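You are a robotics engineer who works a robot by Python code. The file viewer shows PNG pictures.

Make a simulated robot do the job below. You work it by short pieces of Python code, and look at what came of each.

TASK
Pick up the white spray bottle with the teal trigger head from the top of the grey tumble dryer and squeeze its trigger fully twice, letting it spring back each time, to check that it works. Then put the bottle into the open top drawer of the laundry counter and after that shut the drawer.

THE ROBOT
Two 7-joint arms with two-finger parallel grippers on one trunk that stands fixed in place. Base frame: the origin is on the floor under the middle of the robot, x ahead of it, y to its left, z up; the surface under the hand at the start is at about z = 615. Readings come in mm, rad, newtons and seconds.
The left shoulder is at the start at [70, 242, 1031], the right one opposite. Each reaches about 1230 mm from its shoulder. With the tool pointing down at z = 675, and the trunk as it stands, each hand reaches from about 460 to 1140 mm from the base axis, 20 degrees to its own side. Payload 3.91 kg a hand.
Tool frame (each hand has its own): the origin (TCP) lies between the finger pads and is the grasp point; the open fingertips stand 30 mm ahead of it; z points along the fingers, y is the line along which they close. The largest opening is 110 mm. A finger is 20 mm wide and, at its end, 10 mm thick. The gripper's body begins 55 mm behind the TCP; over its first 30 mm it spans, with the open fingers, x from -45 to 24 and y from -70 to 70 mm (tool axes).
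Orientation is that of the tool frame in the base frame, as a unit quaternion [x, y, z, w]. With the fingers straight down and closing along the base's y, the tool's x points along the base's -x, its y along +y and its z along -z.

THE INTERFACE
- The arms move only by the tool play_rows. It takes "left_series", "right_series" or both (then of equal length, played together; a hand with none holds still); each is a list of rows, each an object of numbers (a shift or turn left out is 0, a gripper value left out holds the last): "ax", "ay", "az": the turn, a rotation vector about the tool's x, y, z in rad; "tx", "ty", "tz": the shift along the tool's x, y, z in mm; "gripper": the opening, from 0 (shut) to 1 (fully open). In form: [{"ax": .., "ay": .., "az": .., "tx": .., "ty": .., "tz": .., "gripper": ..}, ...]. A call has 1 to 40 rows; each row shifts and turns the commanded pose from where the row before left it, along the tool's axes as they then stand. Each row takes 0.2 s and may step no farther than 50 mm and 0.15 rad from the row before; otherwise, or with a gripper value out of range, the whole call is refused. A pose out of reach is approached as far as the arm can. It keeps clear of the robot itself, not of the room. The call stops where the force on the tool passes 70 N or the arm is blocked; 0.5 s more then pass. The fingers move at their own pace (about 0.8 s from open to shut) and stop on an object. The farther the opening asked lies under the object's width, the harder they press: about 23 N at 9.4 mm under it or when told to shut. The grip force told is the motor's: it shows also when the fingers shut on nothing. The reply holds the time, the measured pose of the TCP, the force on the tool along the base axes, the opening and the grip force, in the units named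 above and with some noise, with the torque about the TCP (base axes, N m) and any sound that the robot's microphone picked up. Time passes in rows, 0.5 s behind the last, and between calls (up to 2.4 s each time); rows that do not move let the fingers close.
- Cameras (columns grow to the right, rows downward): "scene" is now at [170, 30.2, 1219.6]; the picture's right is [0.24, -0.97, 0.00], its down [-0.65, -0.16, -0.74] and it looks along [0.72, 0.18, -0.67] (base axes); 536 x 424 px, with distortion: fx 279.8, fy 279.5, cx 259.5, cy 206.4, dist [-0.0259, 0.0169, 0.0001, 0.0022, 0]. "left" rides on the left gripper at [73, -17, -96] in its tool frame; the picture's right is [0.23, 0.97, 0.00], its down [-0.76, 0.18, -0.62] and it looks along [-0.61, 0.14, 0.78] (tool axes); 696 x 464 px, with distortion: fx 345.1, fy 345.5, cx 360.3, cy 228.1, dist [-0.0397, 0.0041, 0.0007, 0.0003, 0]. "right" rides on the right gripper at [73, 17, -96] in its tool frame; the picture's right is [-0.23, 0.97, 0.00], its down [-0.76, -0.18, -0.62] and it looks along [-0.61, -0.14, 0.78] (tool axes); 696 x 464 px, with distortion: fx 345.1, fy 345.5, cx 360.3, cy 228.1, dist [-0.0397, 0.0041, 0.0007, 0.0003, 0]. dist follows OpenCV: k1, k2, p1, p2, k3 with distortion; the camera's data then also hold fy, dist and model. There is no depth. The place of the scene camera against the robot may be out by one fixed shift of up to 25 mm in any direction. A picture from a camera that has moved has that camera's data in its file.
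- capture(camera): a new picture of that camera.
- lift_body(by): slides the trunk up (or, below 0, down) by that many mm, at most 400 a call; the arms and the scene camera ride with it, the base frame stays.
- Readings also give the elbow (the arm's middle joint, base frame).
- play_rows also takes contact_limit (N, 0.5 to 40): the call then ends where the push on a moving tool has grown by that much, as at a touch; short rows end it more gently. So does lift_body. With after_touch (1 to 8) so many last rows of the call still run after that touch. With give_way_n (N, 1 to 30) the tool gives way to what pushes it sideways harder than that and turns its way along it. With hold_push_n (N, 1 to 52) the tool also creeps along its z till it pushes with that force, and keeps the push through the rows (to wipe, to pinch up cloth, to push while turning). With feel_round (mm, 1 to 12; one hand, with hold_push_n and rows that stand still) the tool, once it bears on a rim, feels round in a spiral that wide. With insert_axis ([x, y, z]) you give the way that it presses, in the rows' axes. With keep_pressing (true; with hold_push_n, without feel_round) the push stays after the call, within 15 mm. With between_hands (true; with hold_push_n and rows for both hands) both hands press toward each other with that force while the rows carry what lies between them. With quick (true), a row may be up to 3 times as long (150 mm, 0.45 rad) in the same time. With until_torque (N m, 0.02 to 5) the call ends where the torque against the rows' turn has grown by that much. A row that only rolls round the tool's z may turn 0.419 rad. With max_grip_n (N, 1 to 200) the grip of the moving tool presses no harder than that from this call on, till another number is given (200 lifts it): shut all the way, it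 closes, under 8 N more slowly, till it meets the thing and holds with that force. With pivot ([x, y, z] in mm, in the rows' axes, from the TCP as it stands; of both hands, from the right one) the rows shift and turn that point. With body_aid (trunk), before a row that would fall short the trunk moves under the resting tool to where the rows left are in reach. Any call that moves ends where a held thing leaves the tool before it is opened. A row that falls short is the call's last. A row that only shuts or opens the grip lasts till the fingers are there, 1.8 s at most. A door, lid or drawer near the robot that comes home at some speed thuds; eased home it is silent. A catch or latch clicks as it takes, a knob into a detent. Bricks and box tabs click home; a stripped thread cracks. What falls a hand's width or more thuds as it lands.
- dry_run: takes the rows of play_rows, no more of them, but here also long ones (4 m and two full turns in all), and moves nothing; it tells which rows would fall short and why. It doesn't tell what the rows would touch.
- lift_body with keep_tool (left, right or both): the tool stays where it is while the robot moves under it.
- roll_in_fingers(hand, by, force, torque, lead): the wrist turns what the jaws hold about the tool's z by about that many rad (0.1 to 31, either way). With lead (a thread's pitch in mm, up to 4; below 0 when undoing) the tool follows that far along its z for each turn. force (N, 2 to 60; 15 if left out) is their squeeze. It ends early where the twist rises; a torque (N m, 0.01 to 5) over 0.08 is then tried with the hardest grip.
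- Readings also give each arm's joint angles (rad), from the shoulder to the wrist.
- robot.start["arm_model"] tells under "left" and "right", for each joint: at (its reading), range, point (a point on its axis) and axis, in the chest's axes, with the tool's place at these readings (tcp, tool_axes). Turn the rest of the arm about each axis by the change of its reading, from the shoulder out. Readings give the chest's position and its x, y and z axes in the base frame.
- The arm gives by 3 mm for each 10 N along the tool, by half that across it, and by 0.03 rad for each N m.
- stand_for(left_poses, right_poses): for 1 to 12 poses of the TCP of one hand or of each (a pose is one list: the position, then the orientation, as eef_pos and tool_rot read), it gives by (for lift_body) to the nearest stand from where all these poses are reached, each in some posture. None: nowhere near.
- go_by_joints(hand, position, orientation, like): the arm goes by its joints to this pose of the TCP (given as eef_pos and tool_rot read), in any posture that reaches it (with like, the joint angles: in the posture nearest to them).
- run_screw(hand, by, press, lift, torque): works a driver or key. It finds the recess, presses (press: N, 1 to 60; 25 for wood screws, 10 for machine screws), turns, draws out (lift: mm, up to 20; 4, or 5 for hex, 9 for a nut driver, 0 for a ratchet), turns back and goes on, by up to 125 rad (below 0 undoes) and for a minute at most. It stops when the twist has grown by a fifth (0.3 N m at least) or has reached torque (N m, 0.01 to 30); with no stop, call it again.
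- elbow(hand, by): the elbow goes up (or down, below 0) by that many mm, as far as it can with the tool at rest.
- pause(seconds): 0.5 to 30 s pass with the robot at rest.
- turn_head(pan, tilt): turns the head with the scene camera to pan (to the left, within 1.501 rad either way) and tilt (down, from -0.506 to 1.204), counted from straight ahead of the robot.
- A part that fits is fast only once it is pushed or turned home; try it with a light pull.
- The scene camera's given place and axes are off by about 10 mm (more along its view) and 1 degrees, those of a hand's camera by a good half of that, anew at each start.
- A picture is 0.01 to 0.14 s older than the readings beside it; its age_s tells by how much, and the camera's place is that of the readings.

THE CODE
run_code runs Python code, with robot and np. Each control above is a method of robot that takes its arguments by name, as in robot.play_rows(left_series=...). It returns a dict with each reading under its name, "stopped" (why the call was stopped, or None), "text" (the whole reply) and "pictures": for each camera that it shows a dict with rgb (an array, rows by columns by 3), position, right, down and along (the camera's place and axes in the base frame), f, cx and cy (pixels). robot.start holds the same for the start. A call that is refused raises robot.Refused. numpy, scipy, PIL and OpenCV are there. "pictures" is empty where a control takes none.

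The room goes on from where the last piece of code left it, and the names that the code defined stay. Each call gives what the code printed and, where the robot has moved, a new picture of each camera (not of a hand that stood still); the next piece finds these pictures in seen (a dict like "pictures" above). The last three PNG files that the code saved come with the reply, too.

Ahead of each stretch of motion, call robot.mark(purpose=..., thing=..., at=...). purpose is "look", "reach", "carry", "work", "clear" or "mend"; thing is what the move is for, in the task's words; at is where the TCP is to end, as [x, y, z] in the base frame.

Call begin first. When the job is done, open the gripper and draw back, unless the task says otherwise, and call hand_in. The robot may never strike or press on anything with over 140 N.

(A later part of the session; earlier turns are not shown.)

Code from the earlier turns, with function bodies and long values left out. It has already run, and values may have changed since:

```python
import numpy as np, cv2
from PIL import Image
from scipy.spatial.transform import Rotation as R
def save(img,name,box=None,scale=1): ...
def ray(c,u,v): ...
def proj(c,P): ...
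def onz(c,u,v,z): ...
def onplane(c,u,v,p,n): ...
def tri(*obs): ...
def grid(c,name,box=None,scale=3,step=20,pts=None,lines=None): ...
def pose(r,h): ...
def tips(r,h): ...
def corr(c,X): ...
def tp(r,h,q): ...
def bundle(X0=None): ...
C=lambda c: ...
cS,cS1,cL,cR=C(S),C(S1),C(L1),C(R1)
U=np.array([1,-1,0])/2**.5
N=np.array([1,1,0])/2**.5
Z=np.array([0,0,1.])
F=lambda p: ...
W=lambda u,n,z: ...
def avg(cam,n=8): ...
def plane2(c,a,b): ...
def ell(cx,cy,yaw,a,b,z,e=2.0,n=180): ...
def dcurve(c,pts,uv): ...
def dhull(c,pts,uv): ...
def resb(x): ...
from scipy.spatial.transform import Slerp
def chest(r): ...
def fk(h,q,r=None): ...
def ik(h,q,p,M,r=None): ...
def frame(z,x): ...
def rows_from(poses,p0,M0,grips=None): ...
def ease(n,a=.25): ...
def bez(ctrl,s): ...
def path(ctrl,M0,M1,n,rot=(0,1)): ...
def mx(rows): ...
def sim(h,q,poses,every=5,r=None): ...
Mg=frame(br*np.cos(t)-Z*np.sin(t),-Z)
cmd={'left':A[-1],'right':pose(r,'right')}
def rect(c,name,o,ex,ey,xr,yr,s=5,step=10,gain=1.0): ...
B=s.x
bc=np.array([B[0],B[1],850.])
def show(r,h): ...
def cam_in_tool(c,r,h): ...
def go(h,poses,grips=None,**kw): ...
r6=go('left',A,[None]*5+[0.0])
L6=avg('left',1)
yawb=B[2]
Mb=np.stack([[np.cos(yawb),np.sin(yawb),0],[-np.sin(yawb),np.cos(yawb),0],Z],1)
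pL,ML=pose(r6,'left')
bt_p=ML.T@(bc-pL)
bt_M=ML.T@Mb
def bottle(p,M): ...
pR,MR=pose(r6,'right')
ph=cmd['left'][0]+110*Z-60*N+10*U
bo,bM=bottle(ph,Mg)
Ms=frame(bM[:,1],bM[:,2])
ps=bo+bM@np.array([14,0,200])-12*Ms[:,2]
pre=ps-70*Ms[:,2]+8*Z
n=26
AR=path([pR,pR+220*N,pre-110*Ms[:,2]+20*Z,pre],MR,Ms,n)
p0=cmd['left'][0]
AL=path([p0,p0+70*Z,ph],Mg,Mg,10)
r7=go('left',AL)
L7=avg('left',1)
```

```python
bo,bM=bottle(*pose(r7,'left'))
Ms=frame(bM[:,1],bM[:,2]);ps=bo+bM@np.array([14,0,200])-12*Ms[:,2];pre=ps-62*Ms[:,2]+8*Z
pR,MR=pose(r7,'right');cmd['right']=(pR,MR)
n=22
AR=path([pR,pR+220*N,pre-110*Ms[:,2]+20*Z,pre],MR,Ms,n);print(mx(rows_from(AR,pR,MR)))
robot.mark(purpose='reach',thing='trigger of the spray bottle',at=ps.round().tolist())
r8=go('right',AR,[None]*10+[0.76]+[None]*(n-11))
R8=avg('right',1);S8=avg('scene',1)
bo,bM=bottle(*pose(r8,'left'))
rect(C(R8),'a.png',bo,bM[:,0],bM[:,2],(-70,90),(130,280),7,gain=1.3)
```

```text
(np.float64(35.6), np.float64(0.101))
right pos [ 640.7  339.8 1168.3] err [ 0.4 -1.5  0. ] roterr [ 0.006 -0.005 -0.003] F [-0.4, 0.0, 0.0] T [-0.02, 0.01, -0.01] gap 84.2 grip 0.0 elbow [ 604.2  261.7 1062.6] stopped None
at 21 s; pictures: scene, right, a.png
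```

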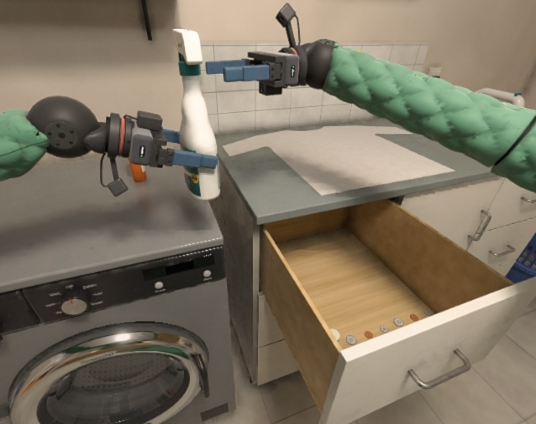

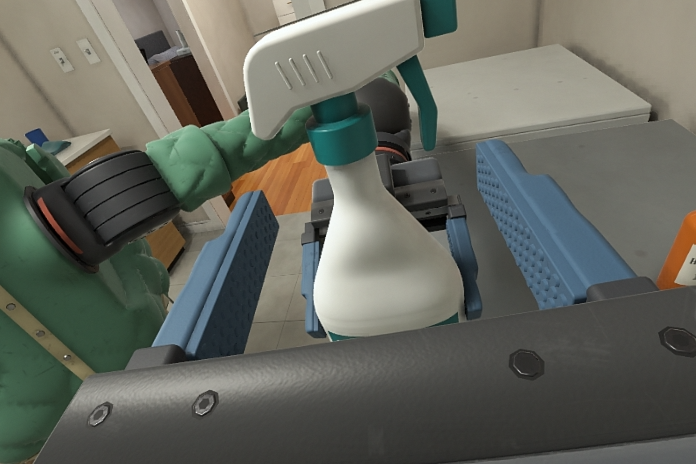

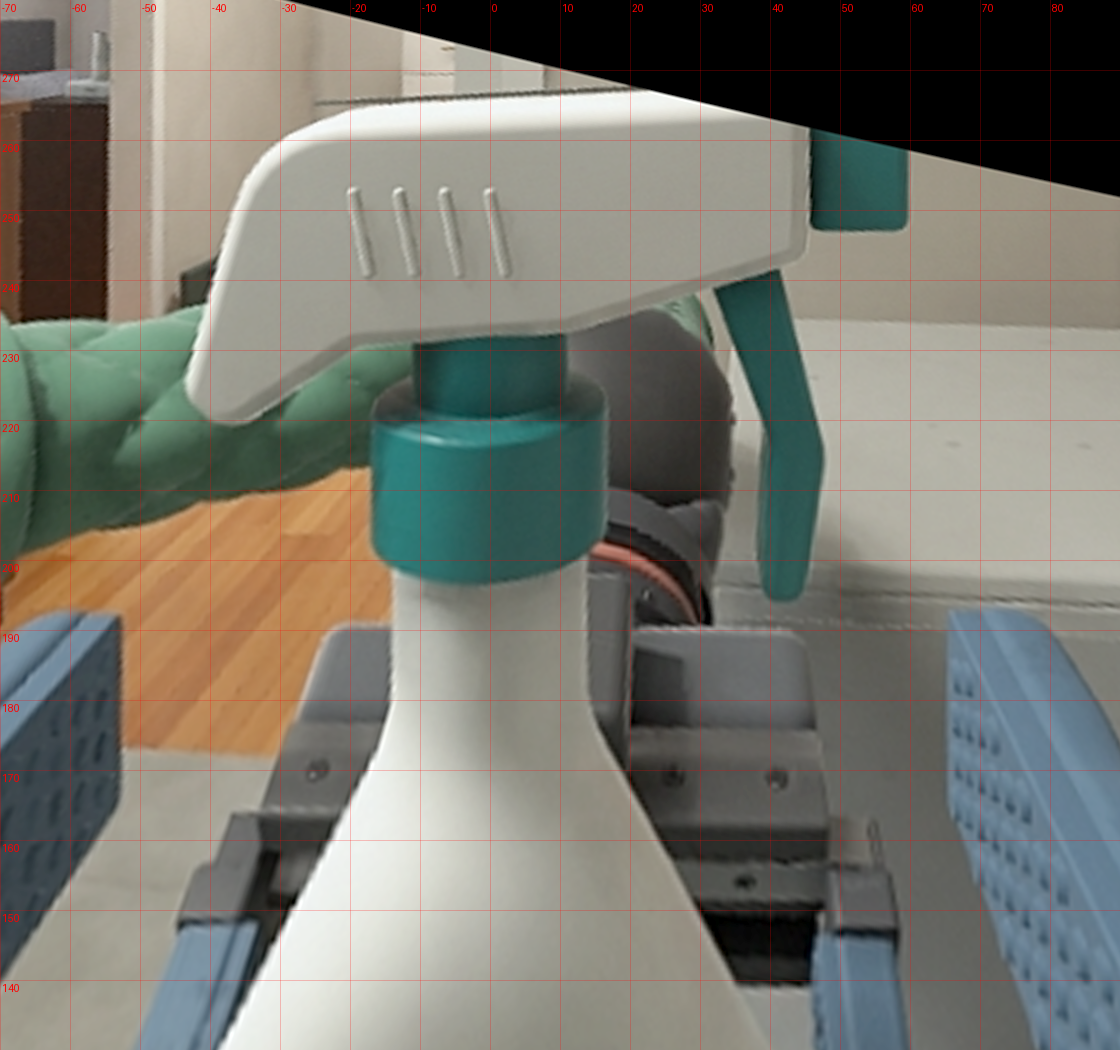

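```python
ps=bo+bM@np.array([15,0,202])-12*Ms[:,2]
off=pose(r8,'right')[0]-cmd['right'][0]
p0=cmd['right'][0];pe=ps-off*.7
A=path([p0,pe-35*Ms[:,2],pe],Ms,Ms,7)
r9=go('right',A,[None]*5+[0.7,0.64])
def trig(r,name):
    c=avg('right',1);bo,bM=bottle(*pose(r,'left'))
    rect(C(c),name,bo,bM[:,0],bM[:,2],(-50,80),(160,265),8,gain=1.3);return c
R9=trig(r9,'a.png');show(r9,'left')
grid(avg('scene',1),'b.png',(150,15,270,125),8,0)
```

```text
right pos [ 591.5  382.1 1162.7] err [-0.8 -0.2  1. ] roterr [-0.003 -0.006 -0.   ] F [0.3, -0.4, -0.6] T [0.02, -0.02, 0.04] gap 70.0 grip 0.0 elbow [ 587.   277.  1062.9] stopped None
left pos [ 567.1  386.4 1044.9] err [-2.2 -1.   0.7] roterr [-0.001  0.001  0.   ] F [0.3, 0.0, -7.6] T [0.06, 0.09, 0.04] gap 103.0 grip 22.8 elbow [-532.7  569.6  992.7] stopped None
at 23 s; pictures: scene, right, a.png, b.png
```

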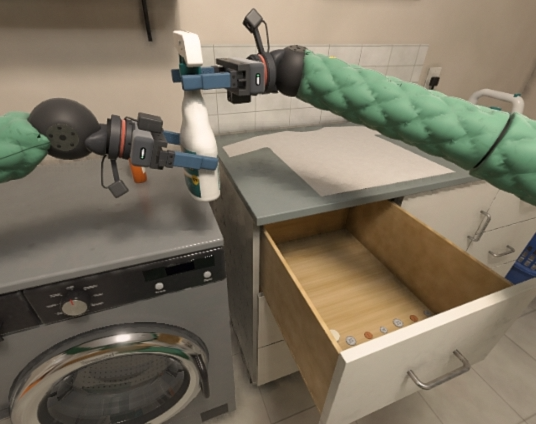

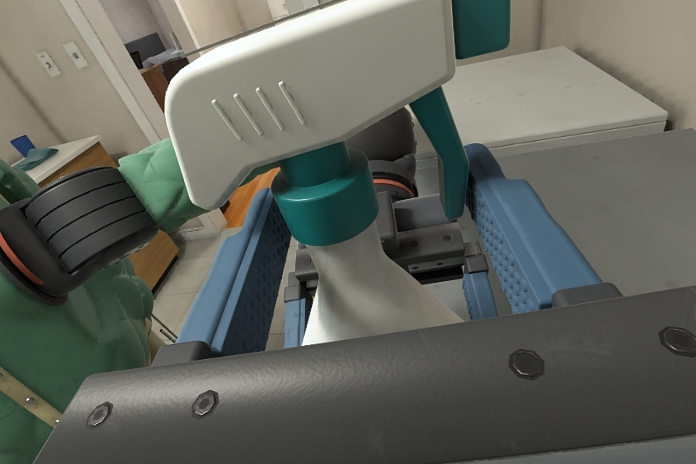

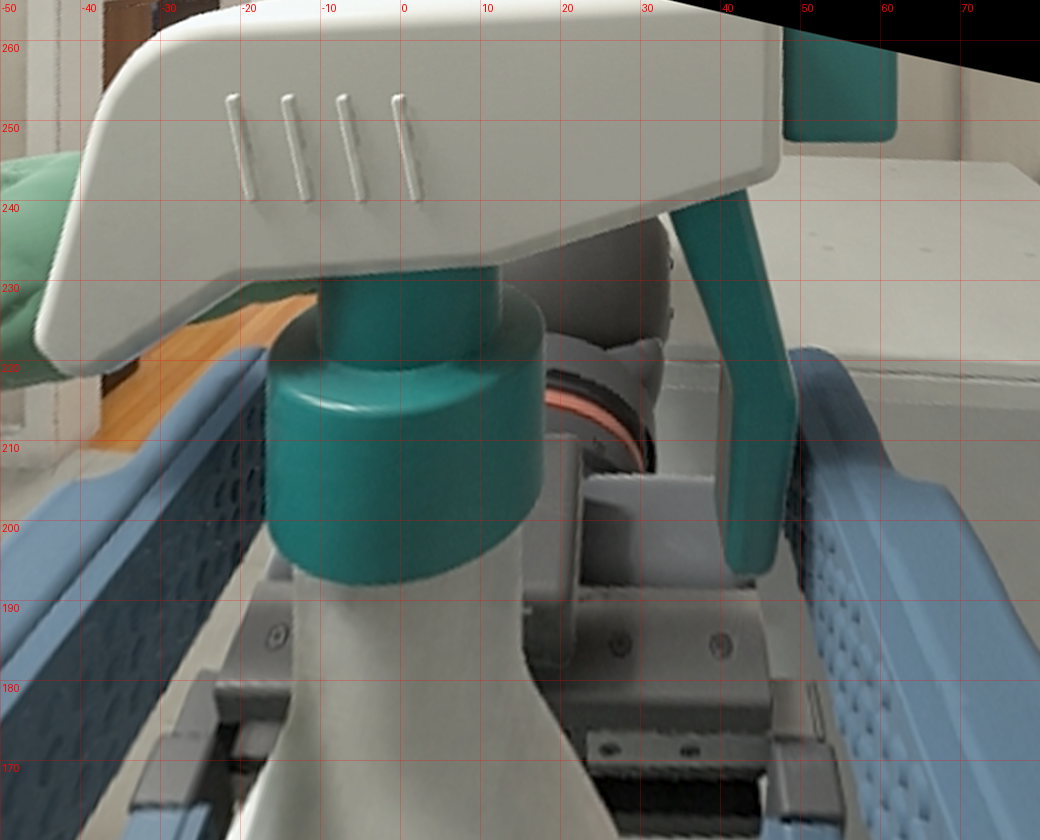

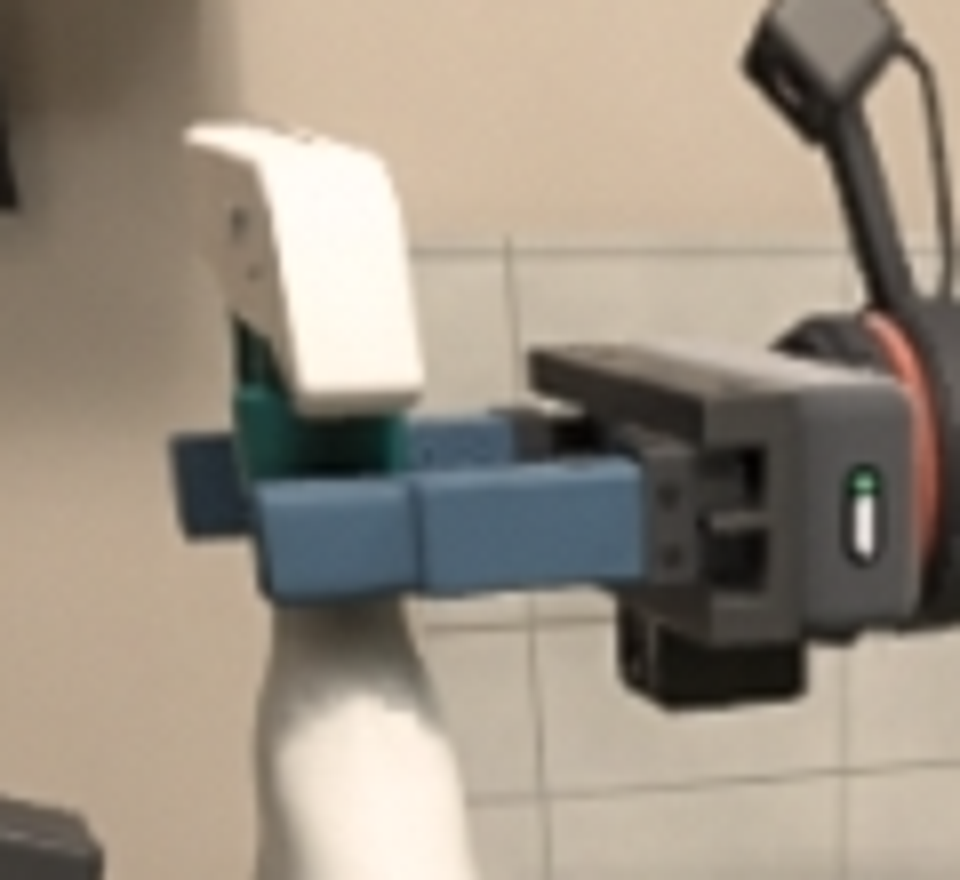

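```python
p_open=cmd['right'][0];fdir=bM[:,0]
robot.mark(purpose='work',thing='trigger of the spray bottle',at=(p_open-7*fdir).round().tolist())
A=[(p_open-d*fdir,Ms) for d in (0,1.5,3.5,5.5,7,7,7)]
r10=go('right',A,[63/110,56/110,49/110,42/110,35/110,0,None]);show(r10,'left')
R10=trig(r10,'a.png')
```

```text
right pos [ 587.2  376.2 1162.6] err [-0.7 -0.7  0.9] roterr [-0.002 -0.003  0.008] F [1.1, 2.2, 0.6] T [-0.18, 0.18, -0.28] gap 49.1 grip 21.5 elbow [ 591.6  273.5 1061. ] stopped None
heard: click
left pos [ 566.3  385.7 1044.8] err [-3.  -1.7  0.6] roterr [-0.005  0.003  0.018] F [-1.0, -3.2, -8.6] T [0.51, -0.23, 0.2] gap 103.0 grip 23.1 elbow [-532.7  569.6  992.7] stopped None
heard: click
at 25 s; pictures: scene, right, left, a.png
```

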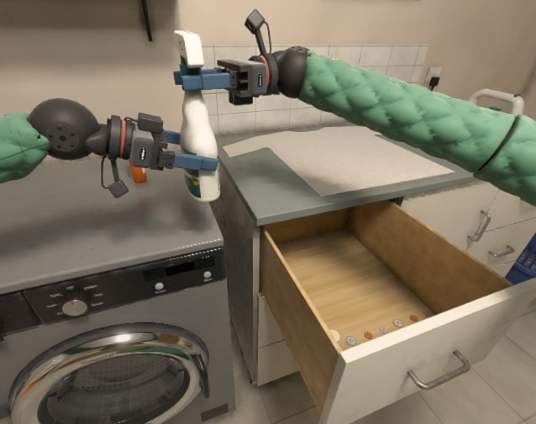

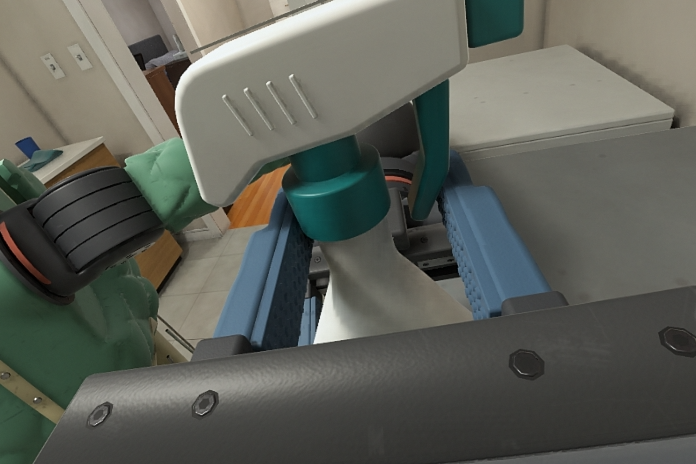

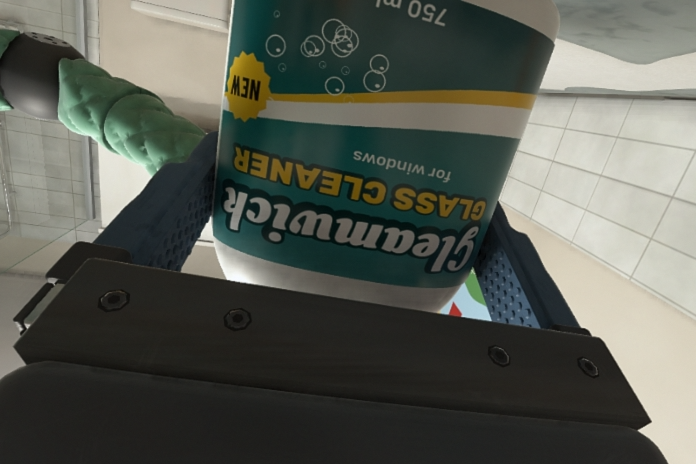

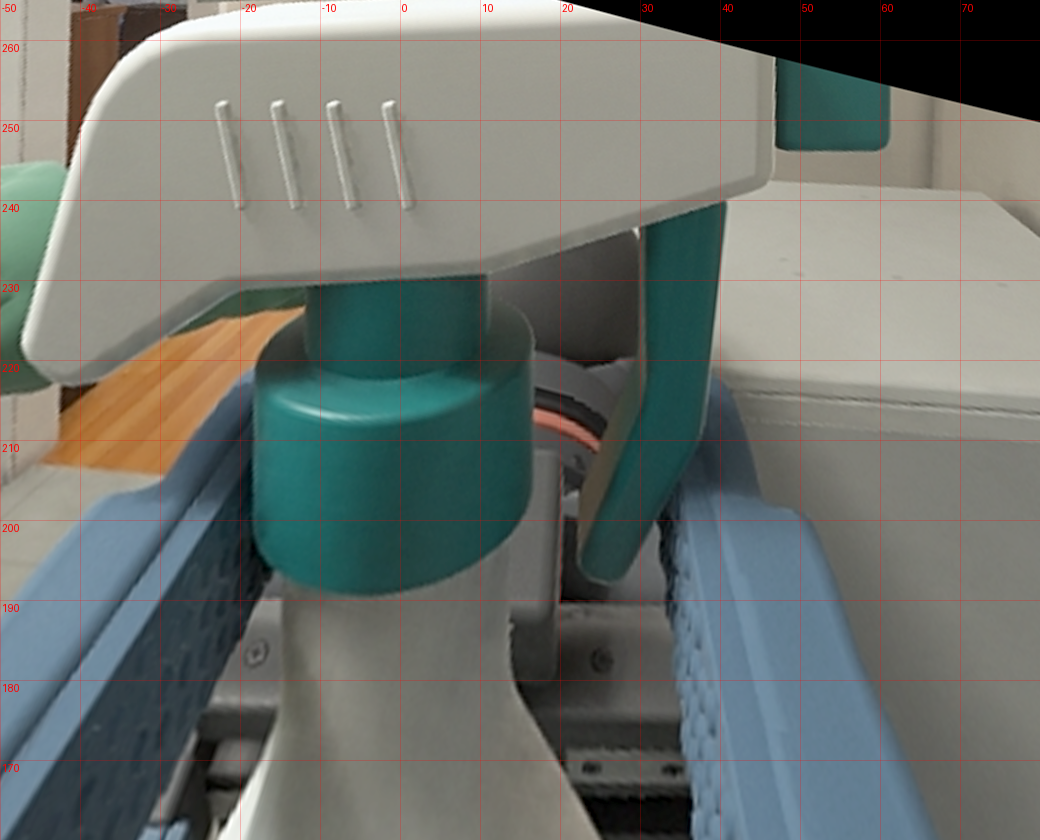

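```python
print(r10['text'])
def trig_angle(c,r):
    bo,bM=bottle(*pose(r,'left'));cc=C(c)
    xs=np.arange(22,56,.1);out=[]
    for z in np.arange(223,237,1.):
        uv=proj(cc,bo-5*bM[:,1]+np.outer(xs,bM[:,0])+z*bM[:,2]).astype(np.float32)
        px=cv2.remap(c['rgb'],uv[None,:,0],uv[None,:,1],cv2.INTER_LINEAR)[0].astype(int)
        m=(px[:,1]-px[:,0]>22)&(px[:,1]>=px[:,2]-6)
        out.append((z,xs[m].min(),xs[m].max()))
    o=np.array(out);return [np.degrees(np.arctan(np.polyfit(o[:,0],o[:,k],1)[0])).round(1) for k in (1,2)]
print(trig_angle(R9,r9),trig_angle(R10,r10),trig_angle(avg('right',1),r10))
sr=dict(seen['right']);sr['name']='right';print(trig_angle(sr,r10))
```

```text
time_s: 25.3
left_eef_pos: [566.3, 385.7, 1044.8]
left_tool_rot: [0.286, 0.758, -0.196, 0.553]
left_ft_force: [-1.0, -3.2, -8.6]
left_mean force: [-1.86, -2.26, -8.05]
left_wrist_torque: [0.51, -0.23, 0.2]
left_finger_gap: 103.0
left_grasp_force: 23.1
left_joint angles: [2.105, 1.744, -1.855, 2.417, 1.693, -0.541, -0.026]
left_elbow: [26.1, 779.4, 992.7]
right_eef_pos: [587.2, 376.2, 1162.6]
right_tool_rot: [0.241, 0.668, 0.236, -0.663]
right_ft_force: [1.1, 2.2, 0.6]
right_mean force: [1.62, 2.35, 0.11]
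right_wrist_torque: [-0.18, 0.18, -0.28]
right_finger_gap: 49.1
right_grasp_force: 21.5
right_joint angles: [1.611, 0.037, -1.356, 1.443, -0.126, 1.058, -1.318]
right_elbow: [611.7, -224.9, 1061.0]
right joints allow a turn about the tool's z of: [5.061, -2.269]
trunk travel left (down, up): [-476.0, 464.0]
chest position: [8.7, 6.1, 1031.0]
chest axes: [[1.0, -0.0001, -0.008], [0.0, 1.0, -0.0057], [0.008, 0.0057, 1.0]]
head pan, tilt: [0.421, 0.55]
heard: click
[np.float64(-20.0), np.float64(-14.2)] [np.float64(1.0), np.float64(6.1)] [np.float64(1.4), np.float64(6.3)]
[np.float64(1.4), np.float64(6.4)]
at 25 s; pictures: none, as the robot has not moved
```

```python
robot.mark(purpose='work',thing='trigger of the spray bottle',at=(p_open-3*Z).round().tolist())
A=[(p_open-d*fdir-dz*Z,Ms) for d,dz in ((5.5,0),(3,0),(.5,0),(0,0),(0,3))]
r11=go('right',A,[48/110,56/110,64/110,71/110,None]);show(r11,'left')
R11=trig(r11,'a.png');print(trig_angle(R11,r11))
```

```text
right pos [ 590.5  383.1 1159.8] err [-1.8  0.8  1.1] roterr [-0.002 -0.001 -0.006] F [-0.3, -0.7, -1.1] T [0.0, -0.02, 0.03] gap 70.5 grip 0.0 elbow [ 586.5  277.  1062.9] stopped None
left pos [ 567.2  387.6 1044.7] err [-2.1  0.2  0.5] roterr [-0.001  0.002 -0.   ] F [0.1, -0.7, -8.1] T [0.04, 0.11, -0.01] gap 103.0 grip 22.9 elbow [-532.7  569.6  992.7] stopped None
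[np.float64(-20.3), np.float64(-13.7)]
at 27 s; pictures: scene, right, left, a.png
```

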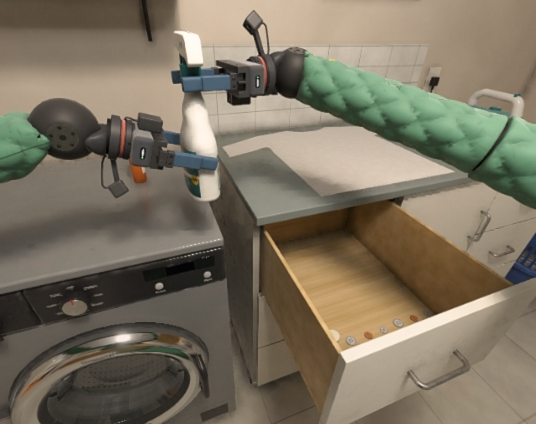

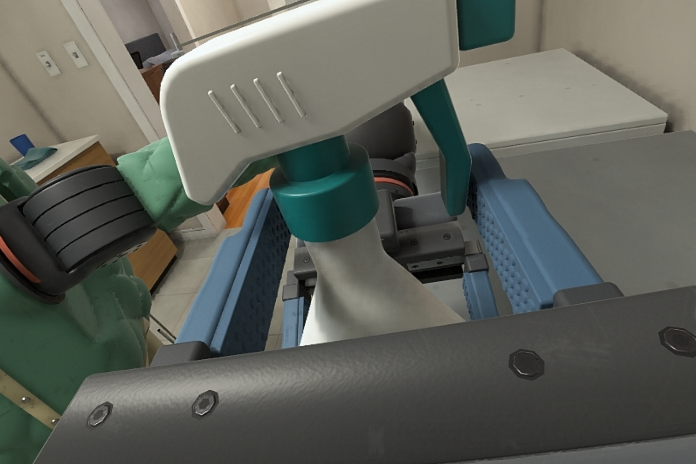

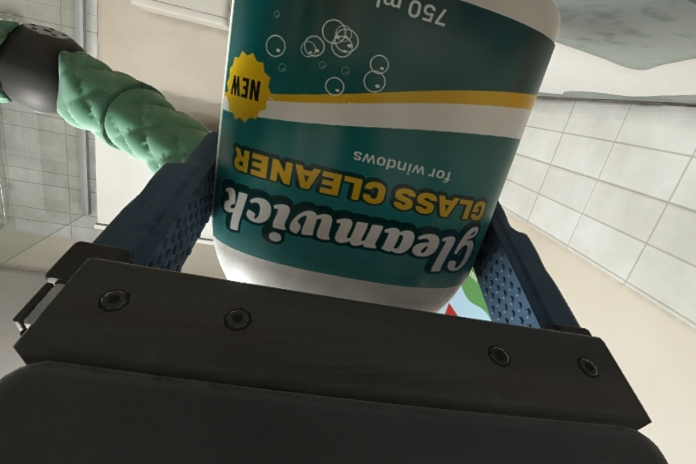

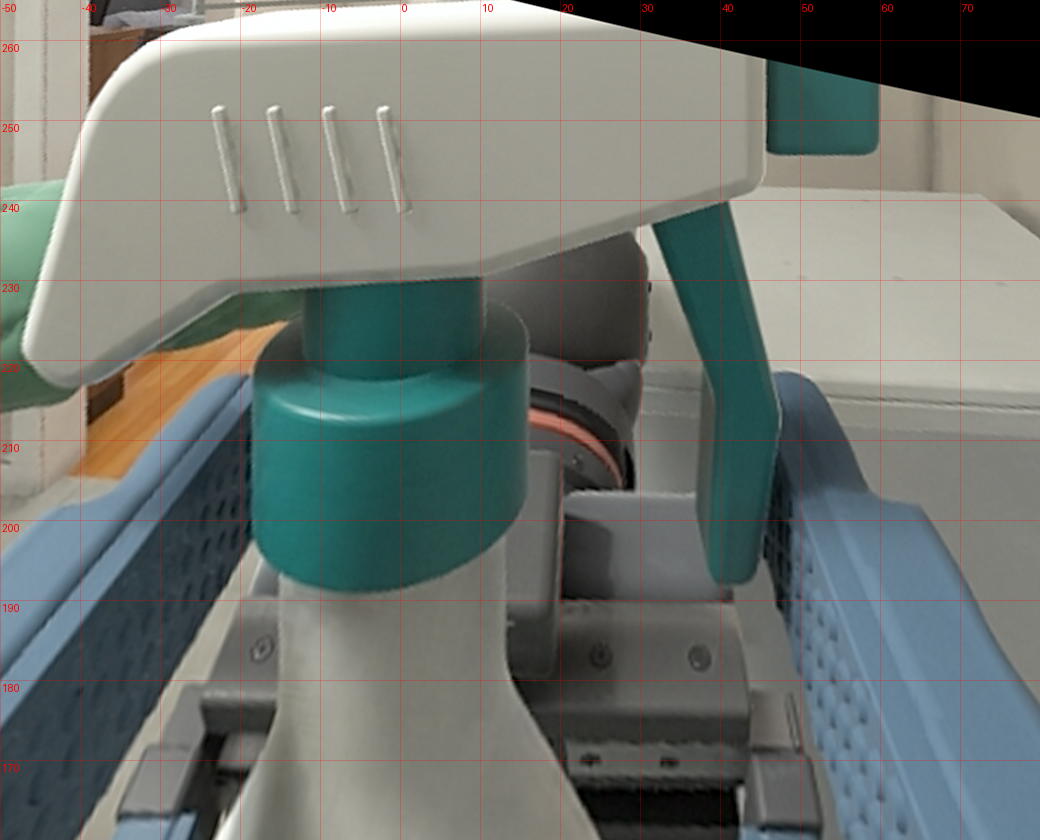

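```python
p_open2=p_open-4*Z
robot.mark(purpose='work',thing='trigger of the spray bottle',at=(p_open2-5.5*fdir).round().tolist())
A=[(p_open2-d*fdir,Ms) for d in (0,1,2.5,4,5.5,5.5,5.5)]
r12=go('right',A,[64/110,56/110,49/110,42/110,35/110,0,None]);show(r12,'left')
R12=trig(r12,'a.png');print(trig_angle(R12,r12))
```

```text
right pos [ 587.7  377.5 1157.5] err [-1.1 -0.6 -0.2] roterr [-0.001 -0.003  0.005] F [1.1, 0.4, -0.6] T [-0.14, 0.16, 0.31] gap 47.9 grip 22.5 elbow [ 593.   272.8 1059.8] stopped None
heard: click
left pos [ 567.2  387.4 1044.8] err [-2.1 -0.   0.6] roterr [-0.002  0.001  0.006] F [-1.1, -0.6, -8.5] T [0.26, -0.12, -0.32] gap 103.0 grip 23.0 elbow [-532.7  569.6  992.7] stopped None
heard: click
[np.float64(0.3), np.float64(5.8)]
at 29 s; pictures: scene, right, a.png
```

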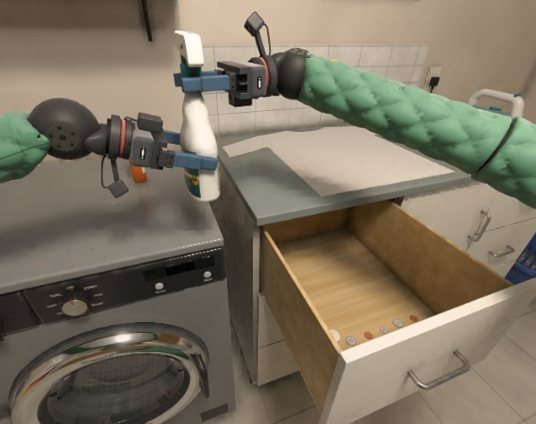

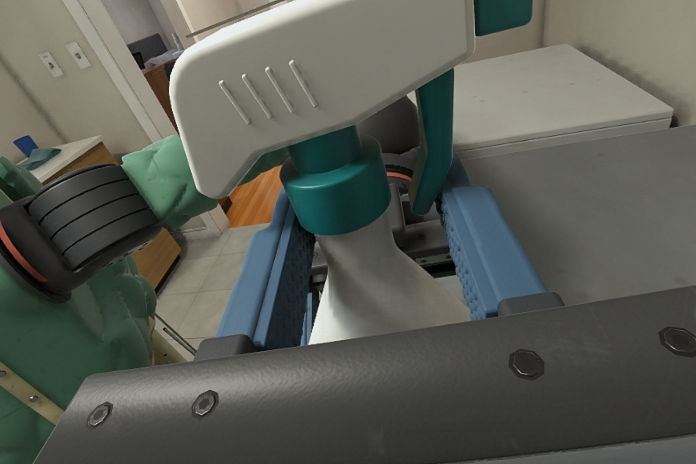

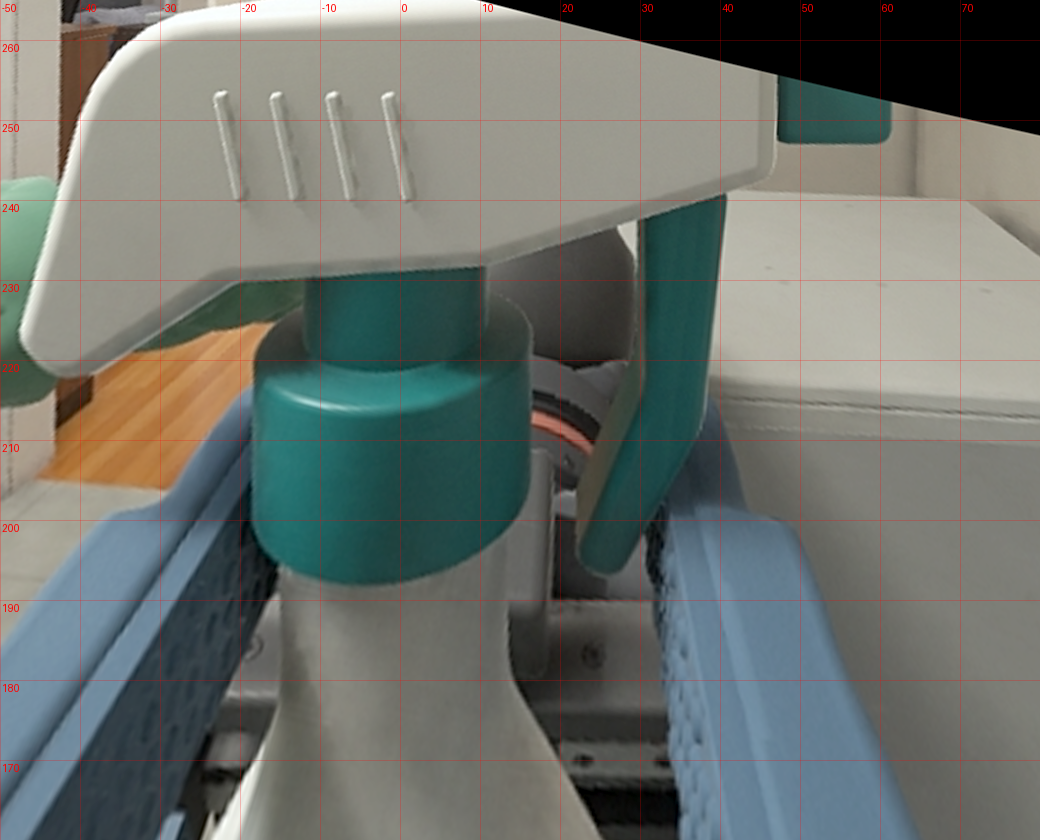

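```python
robot.mark(purpose='work',thing='trigger of the spray bottle',at=p_open2.round().tolist())
A=[(p_open2-d*fdir,Ms) for d in (4.5,2.5,.5,0)]
r13=go('right',A,[48/110,56/110,66/110,78/110]);show(r13,'left')
R13=trig(r13,'a.png');print(trig_angle(R13,r13))
print('shower',onz(cR,60,60,60),onz(cR,50,215,60),'toilet',onz(cR,100,195,420))
p0=cmd['right'][0]
for tilt,yw in ((35,20),(40,10),(30,30)):
    t=np.radians(tilt);w=np.radians(yw)
    Mp=frame((N*np.cos(w)-U*np.sin(w))*np.cos(t)-Z*np.sin(t),Z)
    pw=W(500,245,835)
    AR=path([p0,p0-260*Ms[:,2],W(560,200,1150),pw],Ms,Mp,30,rot=(.12,1))
    print('---',tilt,yw,mx(rows_from(AR,*cmd['right'])))
    push=path([W(485,290,790),W(485,660,790)],Mp,Mp,9)
    q=sim('right',r13['right_joint angles'],AR,5);sim('right',q,push,3)
    print(robot.dry_run(right_series=rows_from(AR+push,*cmd['right']))['text'])
```

```text
right pos [ 591.8  382.  1160.4] err [-0.5 -0.3  2.7] roterr [ 0.009 -0.001 -0.002] F [-0.1, 0.4, -0.1] T [0.03, 0.01, -0.02] gap 77.8 grip 0.0 elbow [ 584.2  278.7 1059.9] stopped None
left pos [ 567.3  387.7 1044.6] err [-2.   0.3  0.4] roterr [ 0.001  0.001 -0.001] F [-0.3, -0.1, -7.8] T [0.08, 0.13, -0.03] gap 103.0 grip 22.8 elbow [-532.7  569.6  992.7] stopped None
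[np.float64(-18.5), np.float64(-13.6)]
shower [  565.992 -1163.336    60.   ] [ 1109.769 -1712.331    60.   ] toilet [  925.034 -1027.896   420.   ]
--- 35 20 (np.float64(37.9), np.float64(0.072))
4 tcp [ 204.1  686.4 1157.7] q [ 1.59  0.06 -1.35  1.36 -0.13  1.16 -1.33] err 0.001 elb [ 602.1  263.5 1049.6] wr [ 393.   705.  1158.9]
9 tcp [ 337.4  608.8 1150.2] q [ 1.64  0.37 -1.4   1.59 -0.17  1.04 -1.22] err 0.0 elb [ 701.1  127.  1071. ] wr [ 524.8  584.8 1170.1]
14 tcp [ 443.7  459.8 1115.1] q [ 1.74  0.79 -1.52  1.94 -0.3   0.83 -1.05] err 0.0 elb [ 757.9  -92.5 1100.9] wr [ 609.6  381.3 1164.3]
19 tcp [ 503.   313.7 1033.2] q [ 1.88  1.17 -1.74  2.24 -0.59  0.67 -0.83] err 0.0 elb [ 730.1 -296.2 1097.7] wr [ 627.5  193.6 1111.6]
24 tcp [509.9 243.8 900. ] q [ 1.95  1.34 -2.05  2.45 -1.26  0.46 -0.36] err 0.0 elb [ 695.3 -381.6 1071.5] wr [ 583.5  101.3 1001.8]
29 tcp [500. 245. 835.] q [ 1.89  1.3  -2.16  2.48 -1.84  0.38  0.12] err 0.0 elb [ 706.  -362.1 1065.8] wr [553.2  98.8 944. ]
2 tcp [485.  393.1 790. ] q [ 1.69  0.94 -2.01  2.28 -2.26  0.36  0.62] err 0.0 elb [ 760.3 -173.3 1056.2] wr [538.3 246.9 899. ]
5 tcp [485.  556.9 790. ] q [ 1.69  0.64 -1.98  1.98 -2.16  0.31  0.64] err 0.0 elb [ 749.9   -9.  1071.1] wr [538.2 410.7 899. ]
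8 tcp [485. 660. 790.] q [ 1.75  0.43 -2.05  1.76 -1.99  0.22  0.57] err 0.001 elb [ 714.3   91.5 1102.2] wr [538.2 513.8 899.1]
every row is in reach
--- 40 10 (np.float64(37.9), np.float64(0.082))
4 tcp [ 204.1  686.4 1157.7] q [ 1.59  0.06 -1.35  1.36 -0.13  1.16 -1.33] err 0.001 elb [ 602.1  263.5 1049.6] wr [ 393.   705.  1158.9]
9 tcp [ 337.4  608.8 1150.2] q [ 1.65  0.38 -1.41  1.6  -0.18  1.01 -1.2 ] err 0.0 elb [ 703.   122.4 1076.9] wr [ 523.9  580.  1172.2]
14 tcp [ 443.7  459.8 1115.1] q [ 1.8   0.8  -1.58  1.96 -0.32  0.78 -0.98] err 0.0 elb [ 755.4 -101.8 1120.3] wr [ 602.9  372.3 1170.6]
19 tcp [ 503.   313.7 1033.2] q [ 2.03  1.16 -1.88  2.27 -0.7   0.6  -0.64] err 0.0 elb [ 722.7 -302.4 1129.1] wr [ 611.6  185.7 1122.1]
24 tcp [509.9 243.8 900. ] q [ 2.19  1.29 -2.29  2.49 -1.62  0.45  0.12] err 0.0 elb [ 695.4 -370.8 1113.9] wr [ 558.4  100.3 1014.7]
29 tcp [500. 245. 835.] q [ 2.02  1.24 -2.27  2.52 -2.21  0.5   0.64] err 0.026 elb [ 712.6 -341.4 1095.7] wr [530.1 103.5 956.5]
2 tcp [485.  393.1 790. ] q [ 1.8   0.88 -2.11  2.32 -2.48  0.52  1.01] err 0.0 elb [ 759.1 -144.8 1093.6] wr [510.3 249.8 912.1]
5 tcp [485.  556.9 790. ] q [ 1.78  0.58 -2.06  2.01 -2.36  0.46  1.02] err 0.0 elb [ 739.5   15.2 1110.5] wr [510.3 413.6 912.1]
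8 tcp [485. 660. 790.] q [ 1.8   0.39 -2.09  1.79 -2.22  0.38  0.98] err 0.001 elb [ 702.6  107.6 1127.2] wr [510.2 516.7 912.2]
right hand would fall short: row 27, 28, 29, 30 (row 27: joint 4 at its end (1 is at the shoulder); short by 17.0 mm and 0.035 rad; another posture of the arm reaches the last pose; with body_aid the robot looks for a place from which the rows are in reach)
--- 30 30 (np.float64(37.9), np.float64(0.063))
4 tcp [ 204.1  686.4 1157.7] q [ 1.59  0.06 -1.35  1.36 -0.13  1.16 -1.33] err 0.001 elb [ 602.1  263.5 1049.6] wr [ 393.   705.  1158.9]
9 tcp [ 337.4  608.8 1150.2] q [ 1.63  0.36 -1.39  1.58 -0.17  1.07 -1.24] err 0.0 elb [ 699.1  131.8 1065.1] wr [ 525.6  590.  1167.8]
14 tcp [ 443.7  459.8 1115.1] q [ 1.69  0.78 -1.47  1.92 -0.27  0.9  -1.12] err 0.0 elb [ 759.3  -82.1 1082.7] wr [ 615.8  391.6 1157.7]
19 tcp [ 503.   313.7 1033.2] q [ 1.75  1.16 -1.62  2.2  -0.48  0.76 -1.  ] err 0.0 elb [ 736.1 -286.4 1071.9] wr [ 643.   204.6 1100.8]
24 tcp [509.9 243.8 900. ] q [ 1.73  1.35 -1.84  2.39 -0.92  0.52 -0.8 ] err 0.0 elb [ 696.9 -381.8 1043.5] wr [609.  107.9 988.3]
29 tcp [500. 245. 835.] q [ 1.71  1.33 -1.98  2.42 -1.26  0.37 -0.57] err 0.0 elb [ 702.7 -371.1 1038.2] wr [582.3 102.6 930. ]
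2 tcp [485.  393.1 790. ] q [ 1.71  0.95 -2.05  2.22 -1.63  0.18 -0.12] err 0.0 elb [ 759.8 -177.6 1058.6] wr [567.3 250.7 885. ]
5 tcp [485.  556.9 790. ] q [ 1.65  0.66 -1.95  1.93 -1.45  0.19 -0.2 ] err 0.0 elb [ 753.3  -19.7 1050.8] wr [567.3 414.5 885. ]
8 tcp [485. 660. 790.] q [ 1.56  0.51 -1.82  1.7  -1.3   0.28 -0.36] err 0.001 elb [ 731.    62.  1012.5] wr [567.2 517.5 885. ]
every row is in reach
at 30 s; pictures: scene, right, a.png
```

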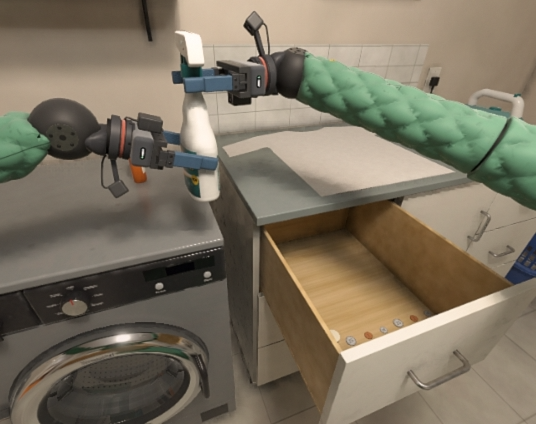

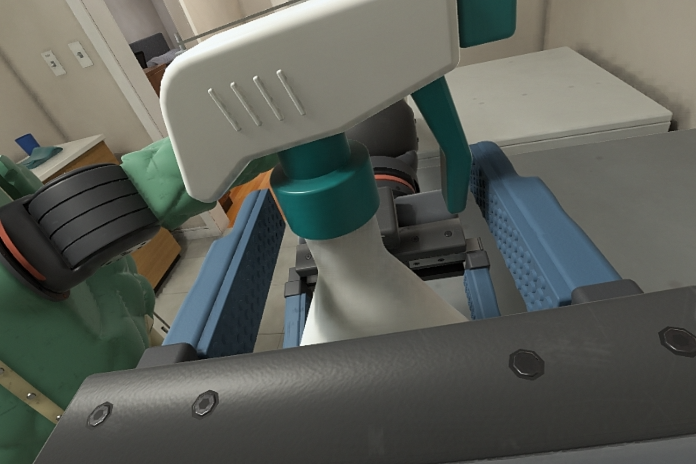

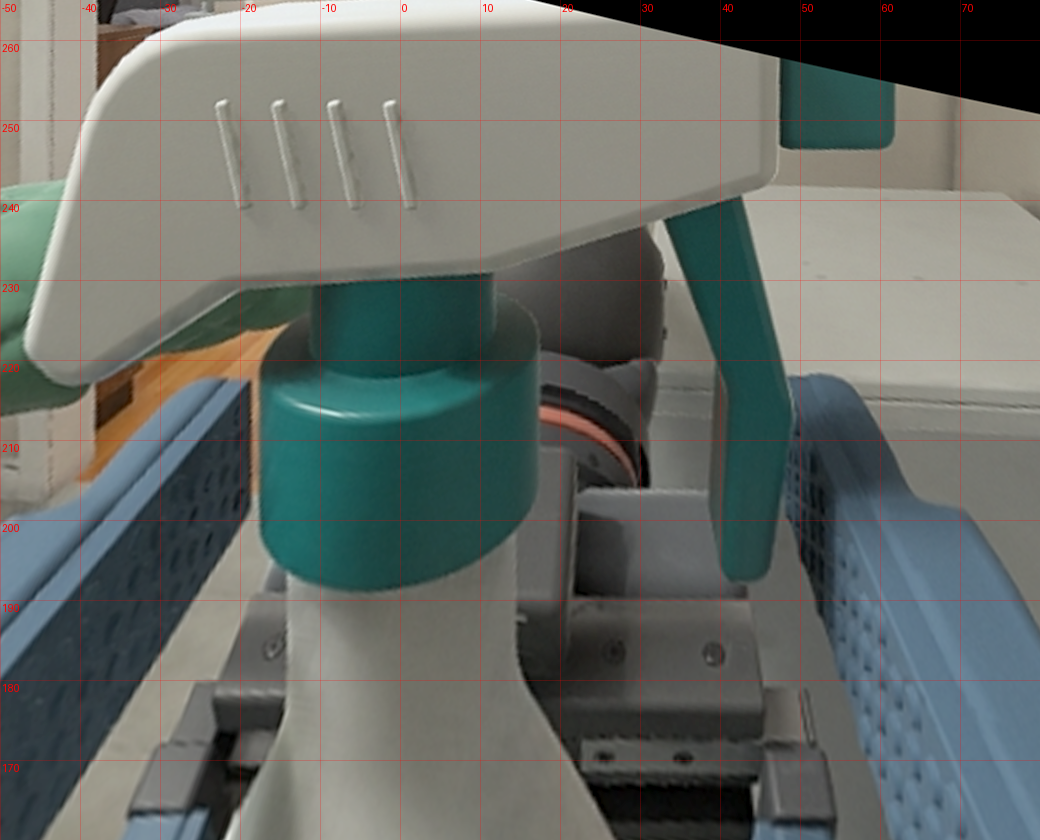

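```python
robot.mark(purpose='look',thing='room beside the open top drawer',at=p_open2.round().tolist())
r14=robot.turn_head(pan=-1.05,tilt=0.55)
```

```text
at 32 s; pictures: scene
```

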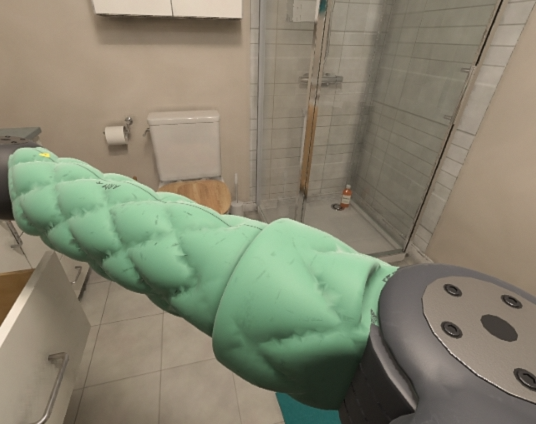

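```python
s_=dict(seen['scene']);s_['name']='scene';print(F(onz(C(s_),428,252,0)))
t=np.radians(35);w=np.radians(25)
Mp=frame((N*np.cos(w)-U*np.sin(w))*np.cos(t)-Z*np.sin(t),Z)
Mw=Slerp([0,1],R.from_matrix([Ms,Mp]))(0.8).as_matrix()
pw=W(560,285,990)
robot.mark(purpose='clear',thing='trigger of the spray bottle',at=pw.round().tolist())
robot.turn_head(pan=0.25,tilt=0.62)
p0=cmd['right'][0]
AR=path([p0,p0-260*Ms[:,2],W(580,330,1130),pw],Ms,Mw,22,rot=(.14,1));print(mx(rows_from(AR,*cmd['right'])))
r15=go('right',AR,[None]*10+[0]+[None]*11);show(r15,'left')
```

```text
[ 1247.  -1442.2     0. ]
(np.float64(46.0), np.float64(0.076))
right pos [ 598.4 -196.   990.6] err [ 0.9 -1.5  0.6] roterr [ 0.002  0.004 -0.003] F [-0.7, 0.2, 0.9] T [0.01, 0.02, -0.02] gap 0.0 grip 18.5 elbow [ 713.6 -345.9 1067.2] stopped None
left pos [ 567.2  387.1 1044.7] err [-2.1 -0.3  0.5] roterr [ 0.001  0.003 -0.002] F [-0.1, 0.2, -7.6] T [0.07, 0.08, 0.0] gap 103.0 grip 23.6 elbow [-534.4  569.5  992.5] stopped None
at 38 s; pictures: scene, right
```

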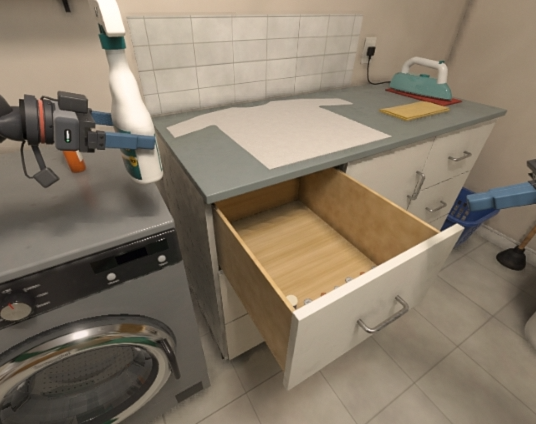

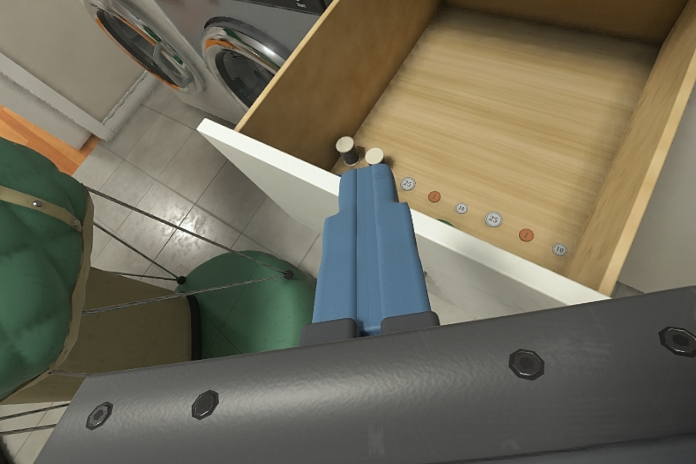

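```python
R15=avg('right',1);S15=avg('scene',1);cR15=C(R15);cS15=C(S15)
print('spool2',F(tri((cR15,374.5,155.5),(cS15,292,299))[0]))
print('spool1',F(onz(cR15,351,160,603)),'coins',[F(onz(cR15,*uv,604)) for uv in [(408,184),(493,219.5),(559.5,249.5)]])
print('floor',[F(onz(cR15,*uv,603)) for uv in [(442,7),(357,132),(660,46),(565,270)]])
Mb_l=np.stack([N,np.cross(U,N),U],1)   # nozzle to the back, top to the right, left face up
print(Mb_l)
Md=Mb_l@bt_M.T
base=W(342,557,603+29);pd=base-Md@bt_p;print('place tcp',F(pd),Md)
def boxd(P,lo,hi):
    Q=np.stack([P@U,P@N,P[:,2]],1);return np.linalg.norm(np.maximum(0,np.maximum(np.array(lo)-Q,Q-np.array(hi))),axis=1).min().round()
boxes={'counter':((249,660,856),(1600,1300,876)),'dryer':((-430,640,0),(167,1220,850)),'Lwall':((274,348,590),(286,860,815)),'Rwall':((672,348,590),(684,860,815)),'front':((263,332,590),(689,348,846))}
def swivel(h,q,dz,r):
    p,M,pts,_=fk(h,q,r);z0=pts[3][2];q=np.array(q)
    for i in range(300):
        p0,M0,pts,axs=fk(h,q,r)
        if pts[3][2]-z0>=dz:break
        J=np.vstack([np.cross(axs,p0-pts).T/300,axs.T]);nv=np.linalg.svd(J)[2][-1]
        g=(fk(h,q+1e-3*nv,r)[2][3][2]-pts[3][2]);q,e,_=ik(h,q+np.sign(g)*.02*nv,p,M,r)
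    return q
p0,M0=cmd['left']
pa=pd+330*Z
AL=path([p0,p0-110*N+100*U,pa+60*Z,pa],M0,Md,20)+path([pa,pd],Md,Md,10)
for lift,de in ((0,0),(0,120),(0,200),(150,0),(250,0),(150,100)):
    rr=dict(r15);rr['chest position']=np.array(r15['chest position'])+lift*Z
    q=np.array(r15['left_joint angles'])
    for l in np.linspace(0,lift,6):
        r_=dict(r15);r_['chest position']=np.array(r15['chest position'])+l*Z;q,e,pts=ik('left',q,p0,M0,r_)
    q=swivel('left',q,de,rr);em=0
    for p,M in AL: q,e,pts=ik('left',q,p,M,rr);em=max(em,e)
    seg=np.linspace(pts[4],pts[5],30)
    print(lift,de,q.round(2),round(em,3),F(pts[3]),{k:boxd(seg,*b) for k,b in boxes.items()})
```

```text
spool2 [363.7 464.5 660.6]
spool1 [298.  464.8 603. ] coins [array([413. , 464.1, 604. ]), array([554.7, 464.6, 604. ]), array([649.4, 462.3, 604. ])]
floor [array([278.1, 845.2, 603. ]), array([276.1, 519.2, 603. ]), array([659.4, 850.2, 603. ]), array([665.8, 439.2, 603. ])]
[[ 0.707 -0.     0.707]
 [ 0.707  0.    -0.707]
 [ 0.     1.     0.   ]]
place tcp [427.4 559.1 643.8] [[-0.669  0.704 -0.238]
 [ 0.672  0.71   0.21 ]
 [ 0.317 -0.019 -0.948]]
0 0 [ 1.7   0.45 -2.15  1.73  1.77 -1.33  0.39] 0.001 [  83.   717.5 1074.8] {'counter': np.float64(47.0), 'dryer': np.float64(153.0), 'Lwall': np.float64(117.0), 'Rwall': np.float64(185.0), 'front': np.float64(215.0)}
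0 120 [ 1.31  0.56 -1.63  1.73  1.47 -1.71  0.41] 0.001 [ 21.9 725.9 908.3] {'counter': np.float64(0.0), 'dryer': np.float64(28.0), 'Lwall': np.float64(42.0), 'Rwall': np.float64(185.0), 'front': np.float64(215.0)}
0 200 [-1.16  2.58  0.81  1.78  1.9  -1.16  0.37] 0.557 [   1.3  719.2 1195.2] {'counter': np.float64(61.0), 'dryer': np.float64(214.0), 'Lwall': np.float64(179.0), 'Rwall': np.float64(274.0), 'front': np.float64(329.0)}
150 0 [ 1.54  0.36 -2.25  1.58  1.7  -1.17  0.37] 0.0 [ 125.5  698.4 1141.9] {'counter': np.float64(61.0), 'dryer': np.float64(197.0), 'Lwall': np.float64(143.0), 'Rwall': np.float64(185.0), 'front': np.float64(215.0)}
250 0 [ 1.5   0.21 -2.47  1.42  1.84 -0.96  0.3 ] 0.001 [ 190.6  655.7 1216. ] {'counter': np.float64(77.0), 'dryer': np.float64(247.0), 'Lwall': np.float64(170.0), 'Rwall': np.float64(185.0), 'front': np.float64(215.0)}
150 100 [-1.16  2.58  0.68  1.72  1.83 -0.95  0.4 ] 0.987 [  -1.1  721.  1341.4] {'counter': np.float64(165.0), 'dryer': np.float64(294.0), 'Lwall': np.float64(253.0), 'Rwall': np.float64(354.0), 'front': np.float64(419.0)}
at 38 s; pictures: none, as the robot has not moved
```

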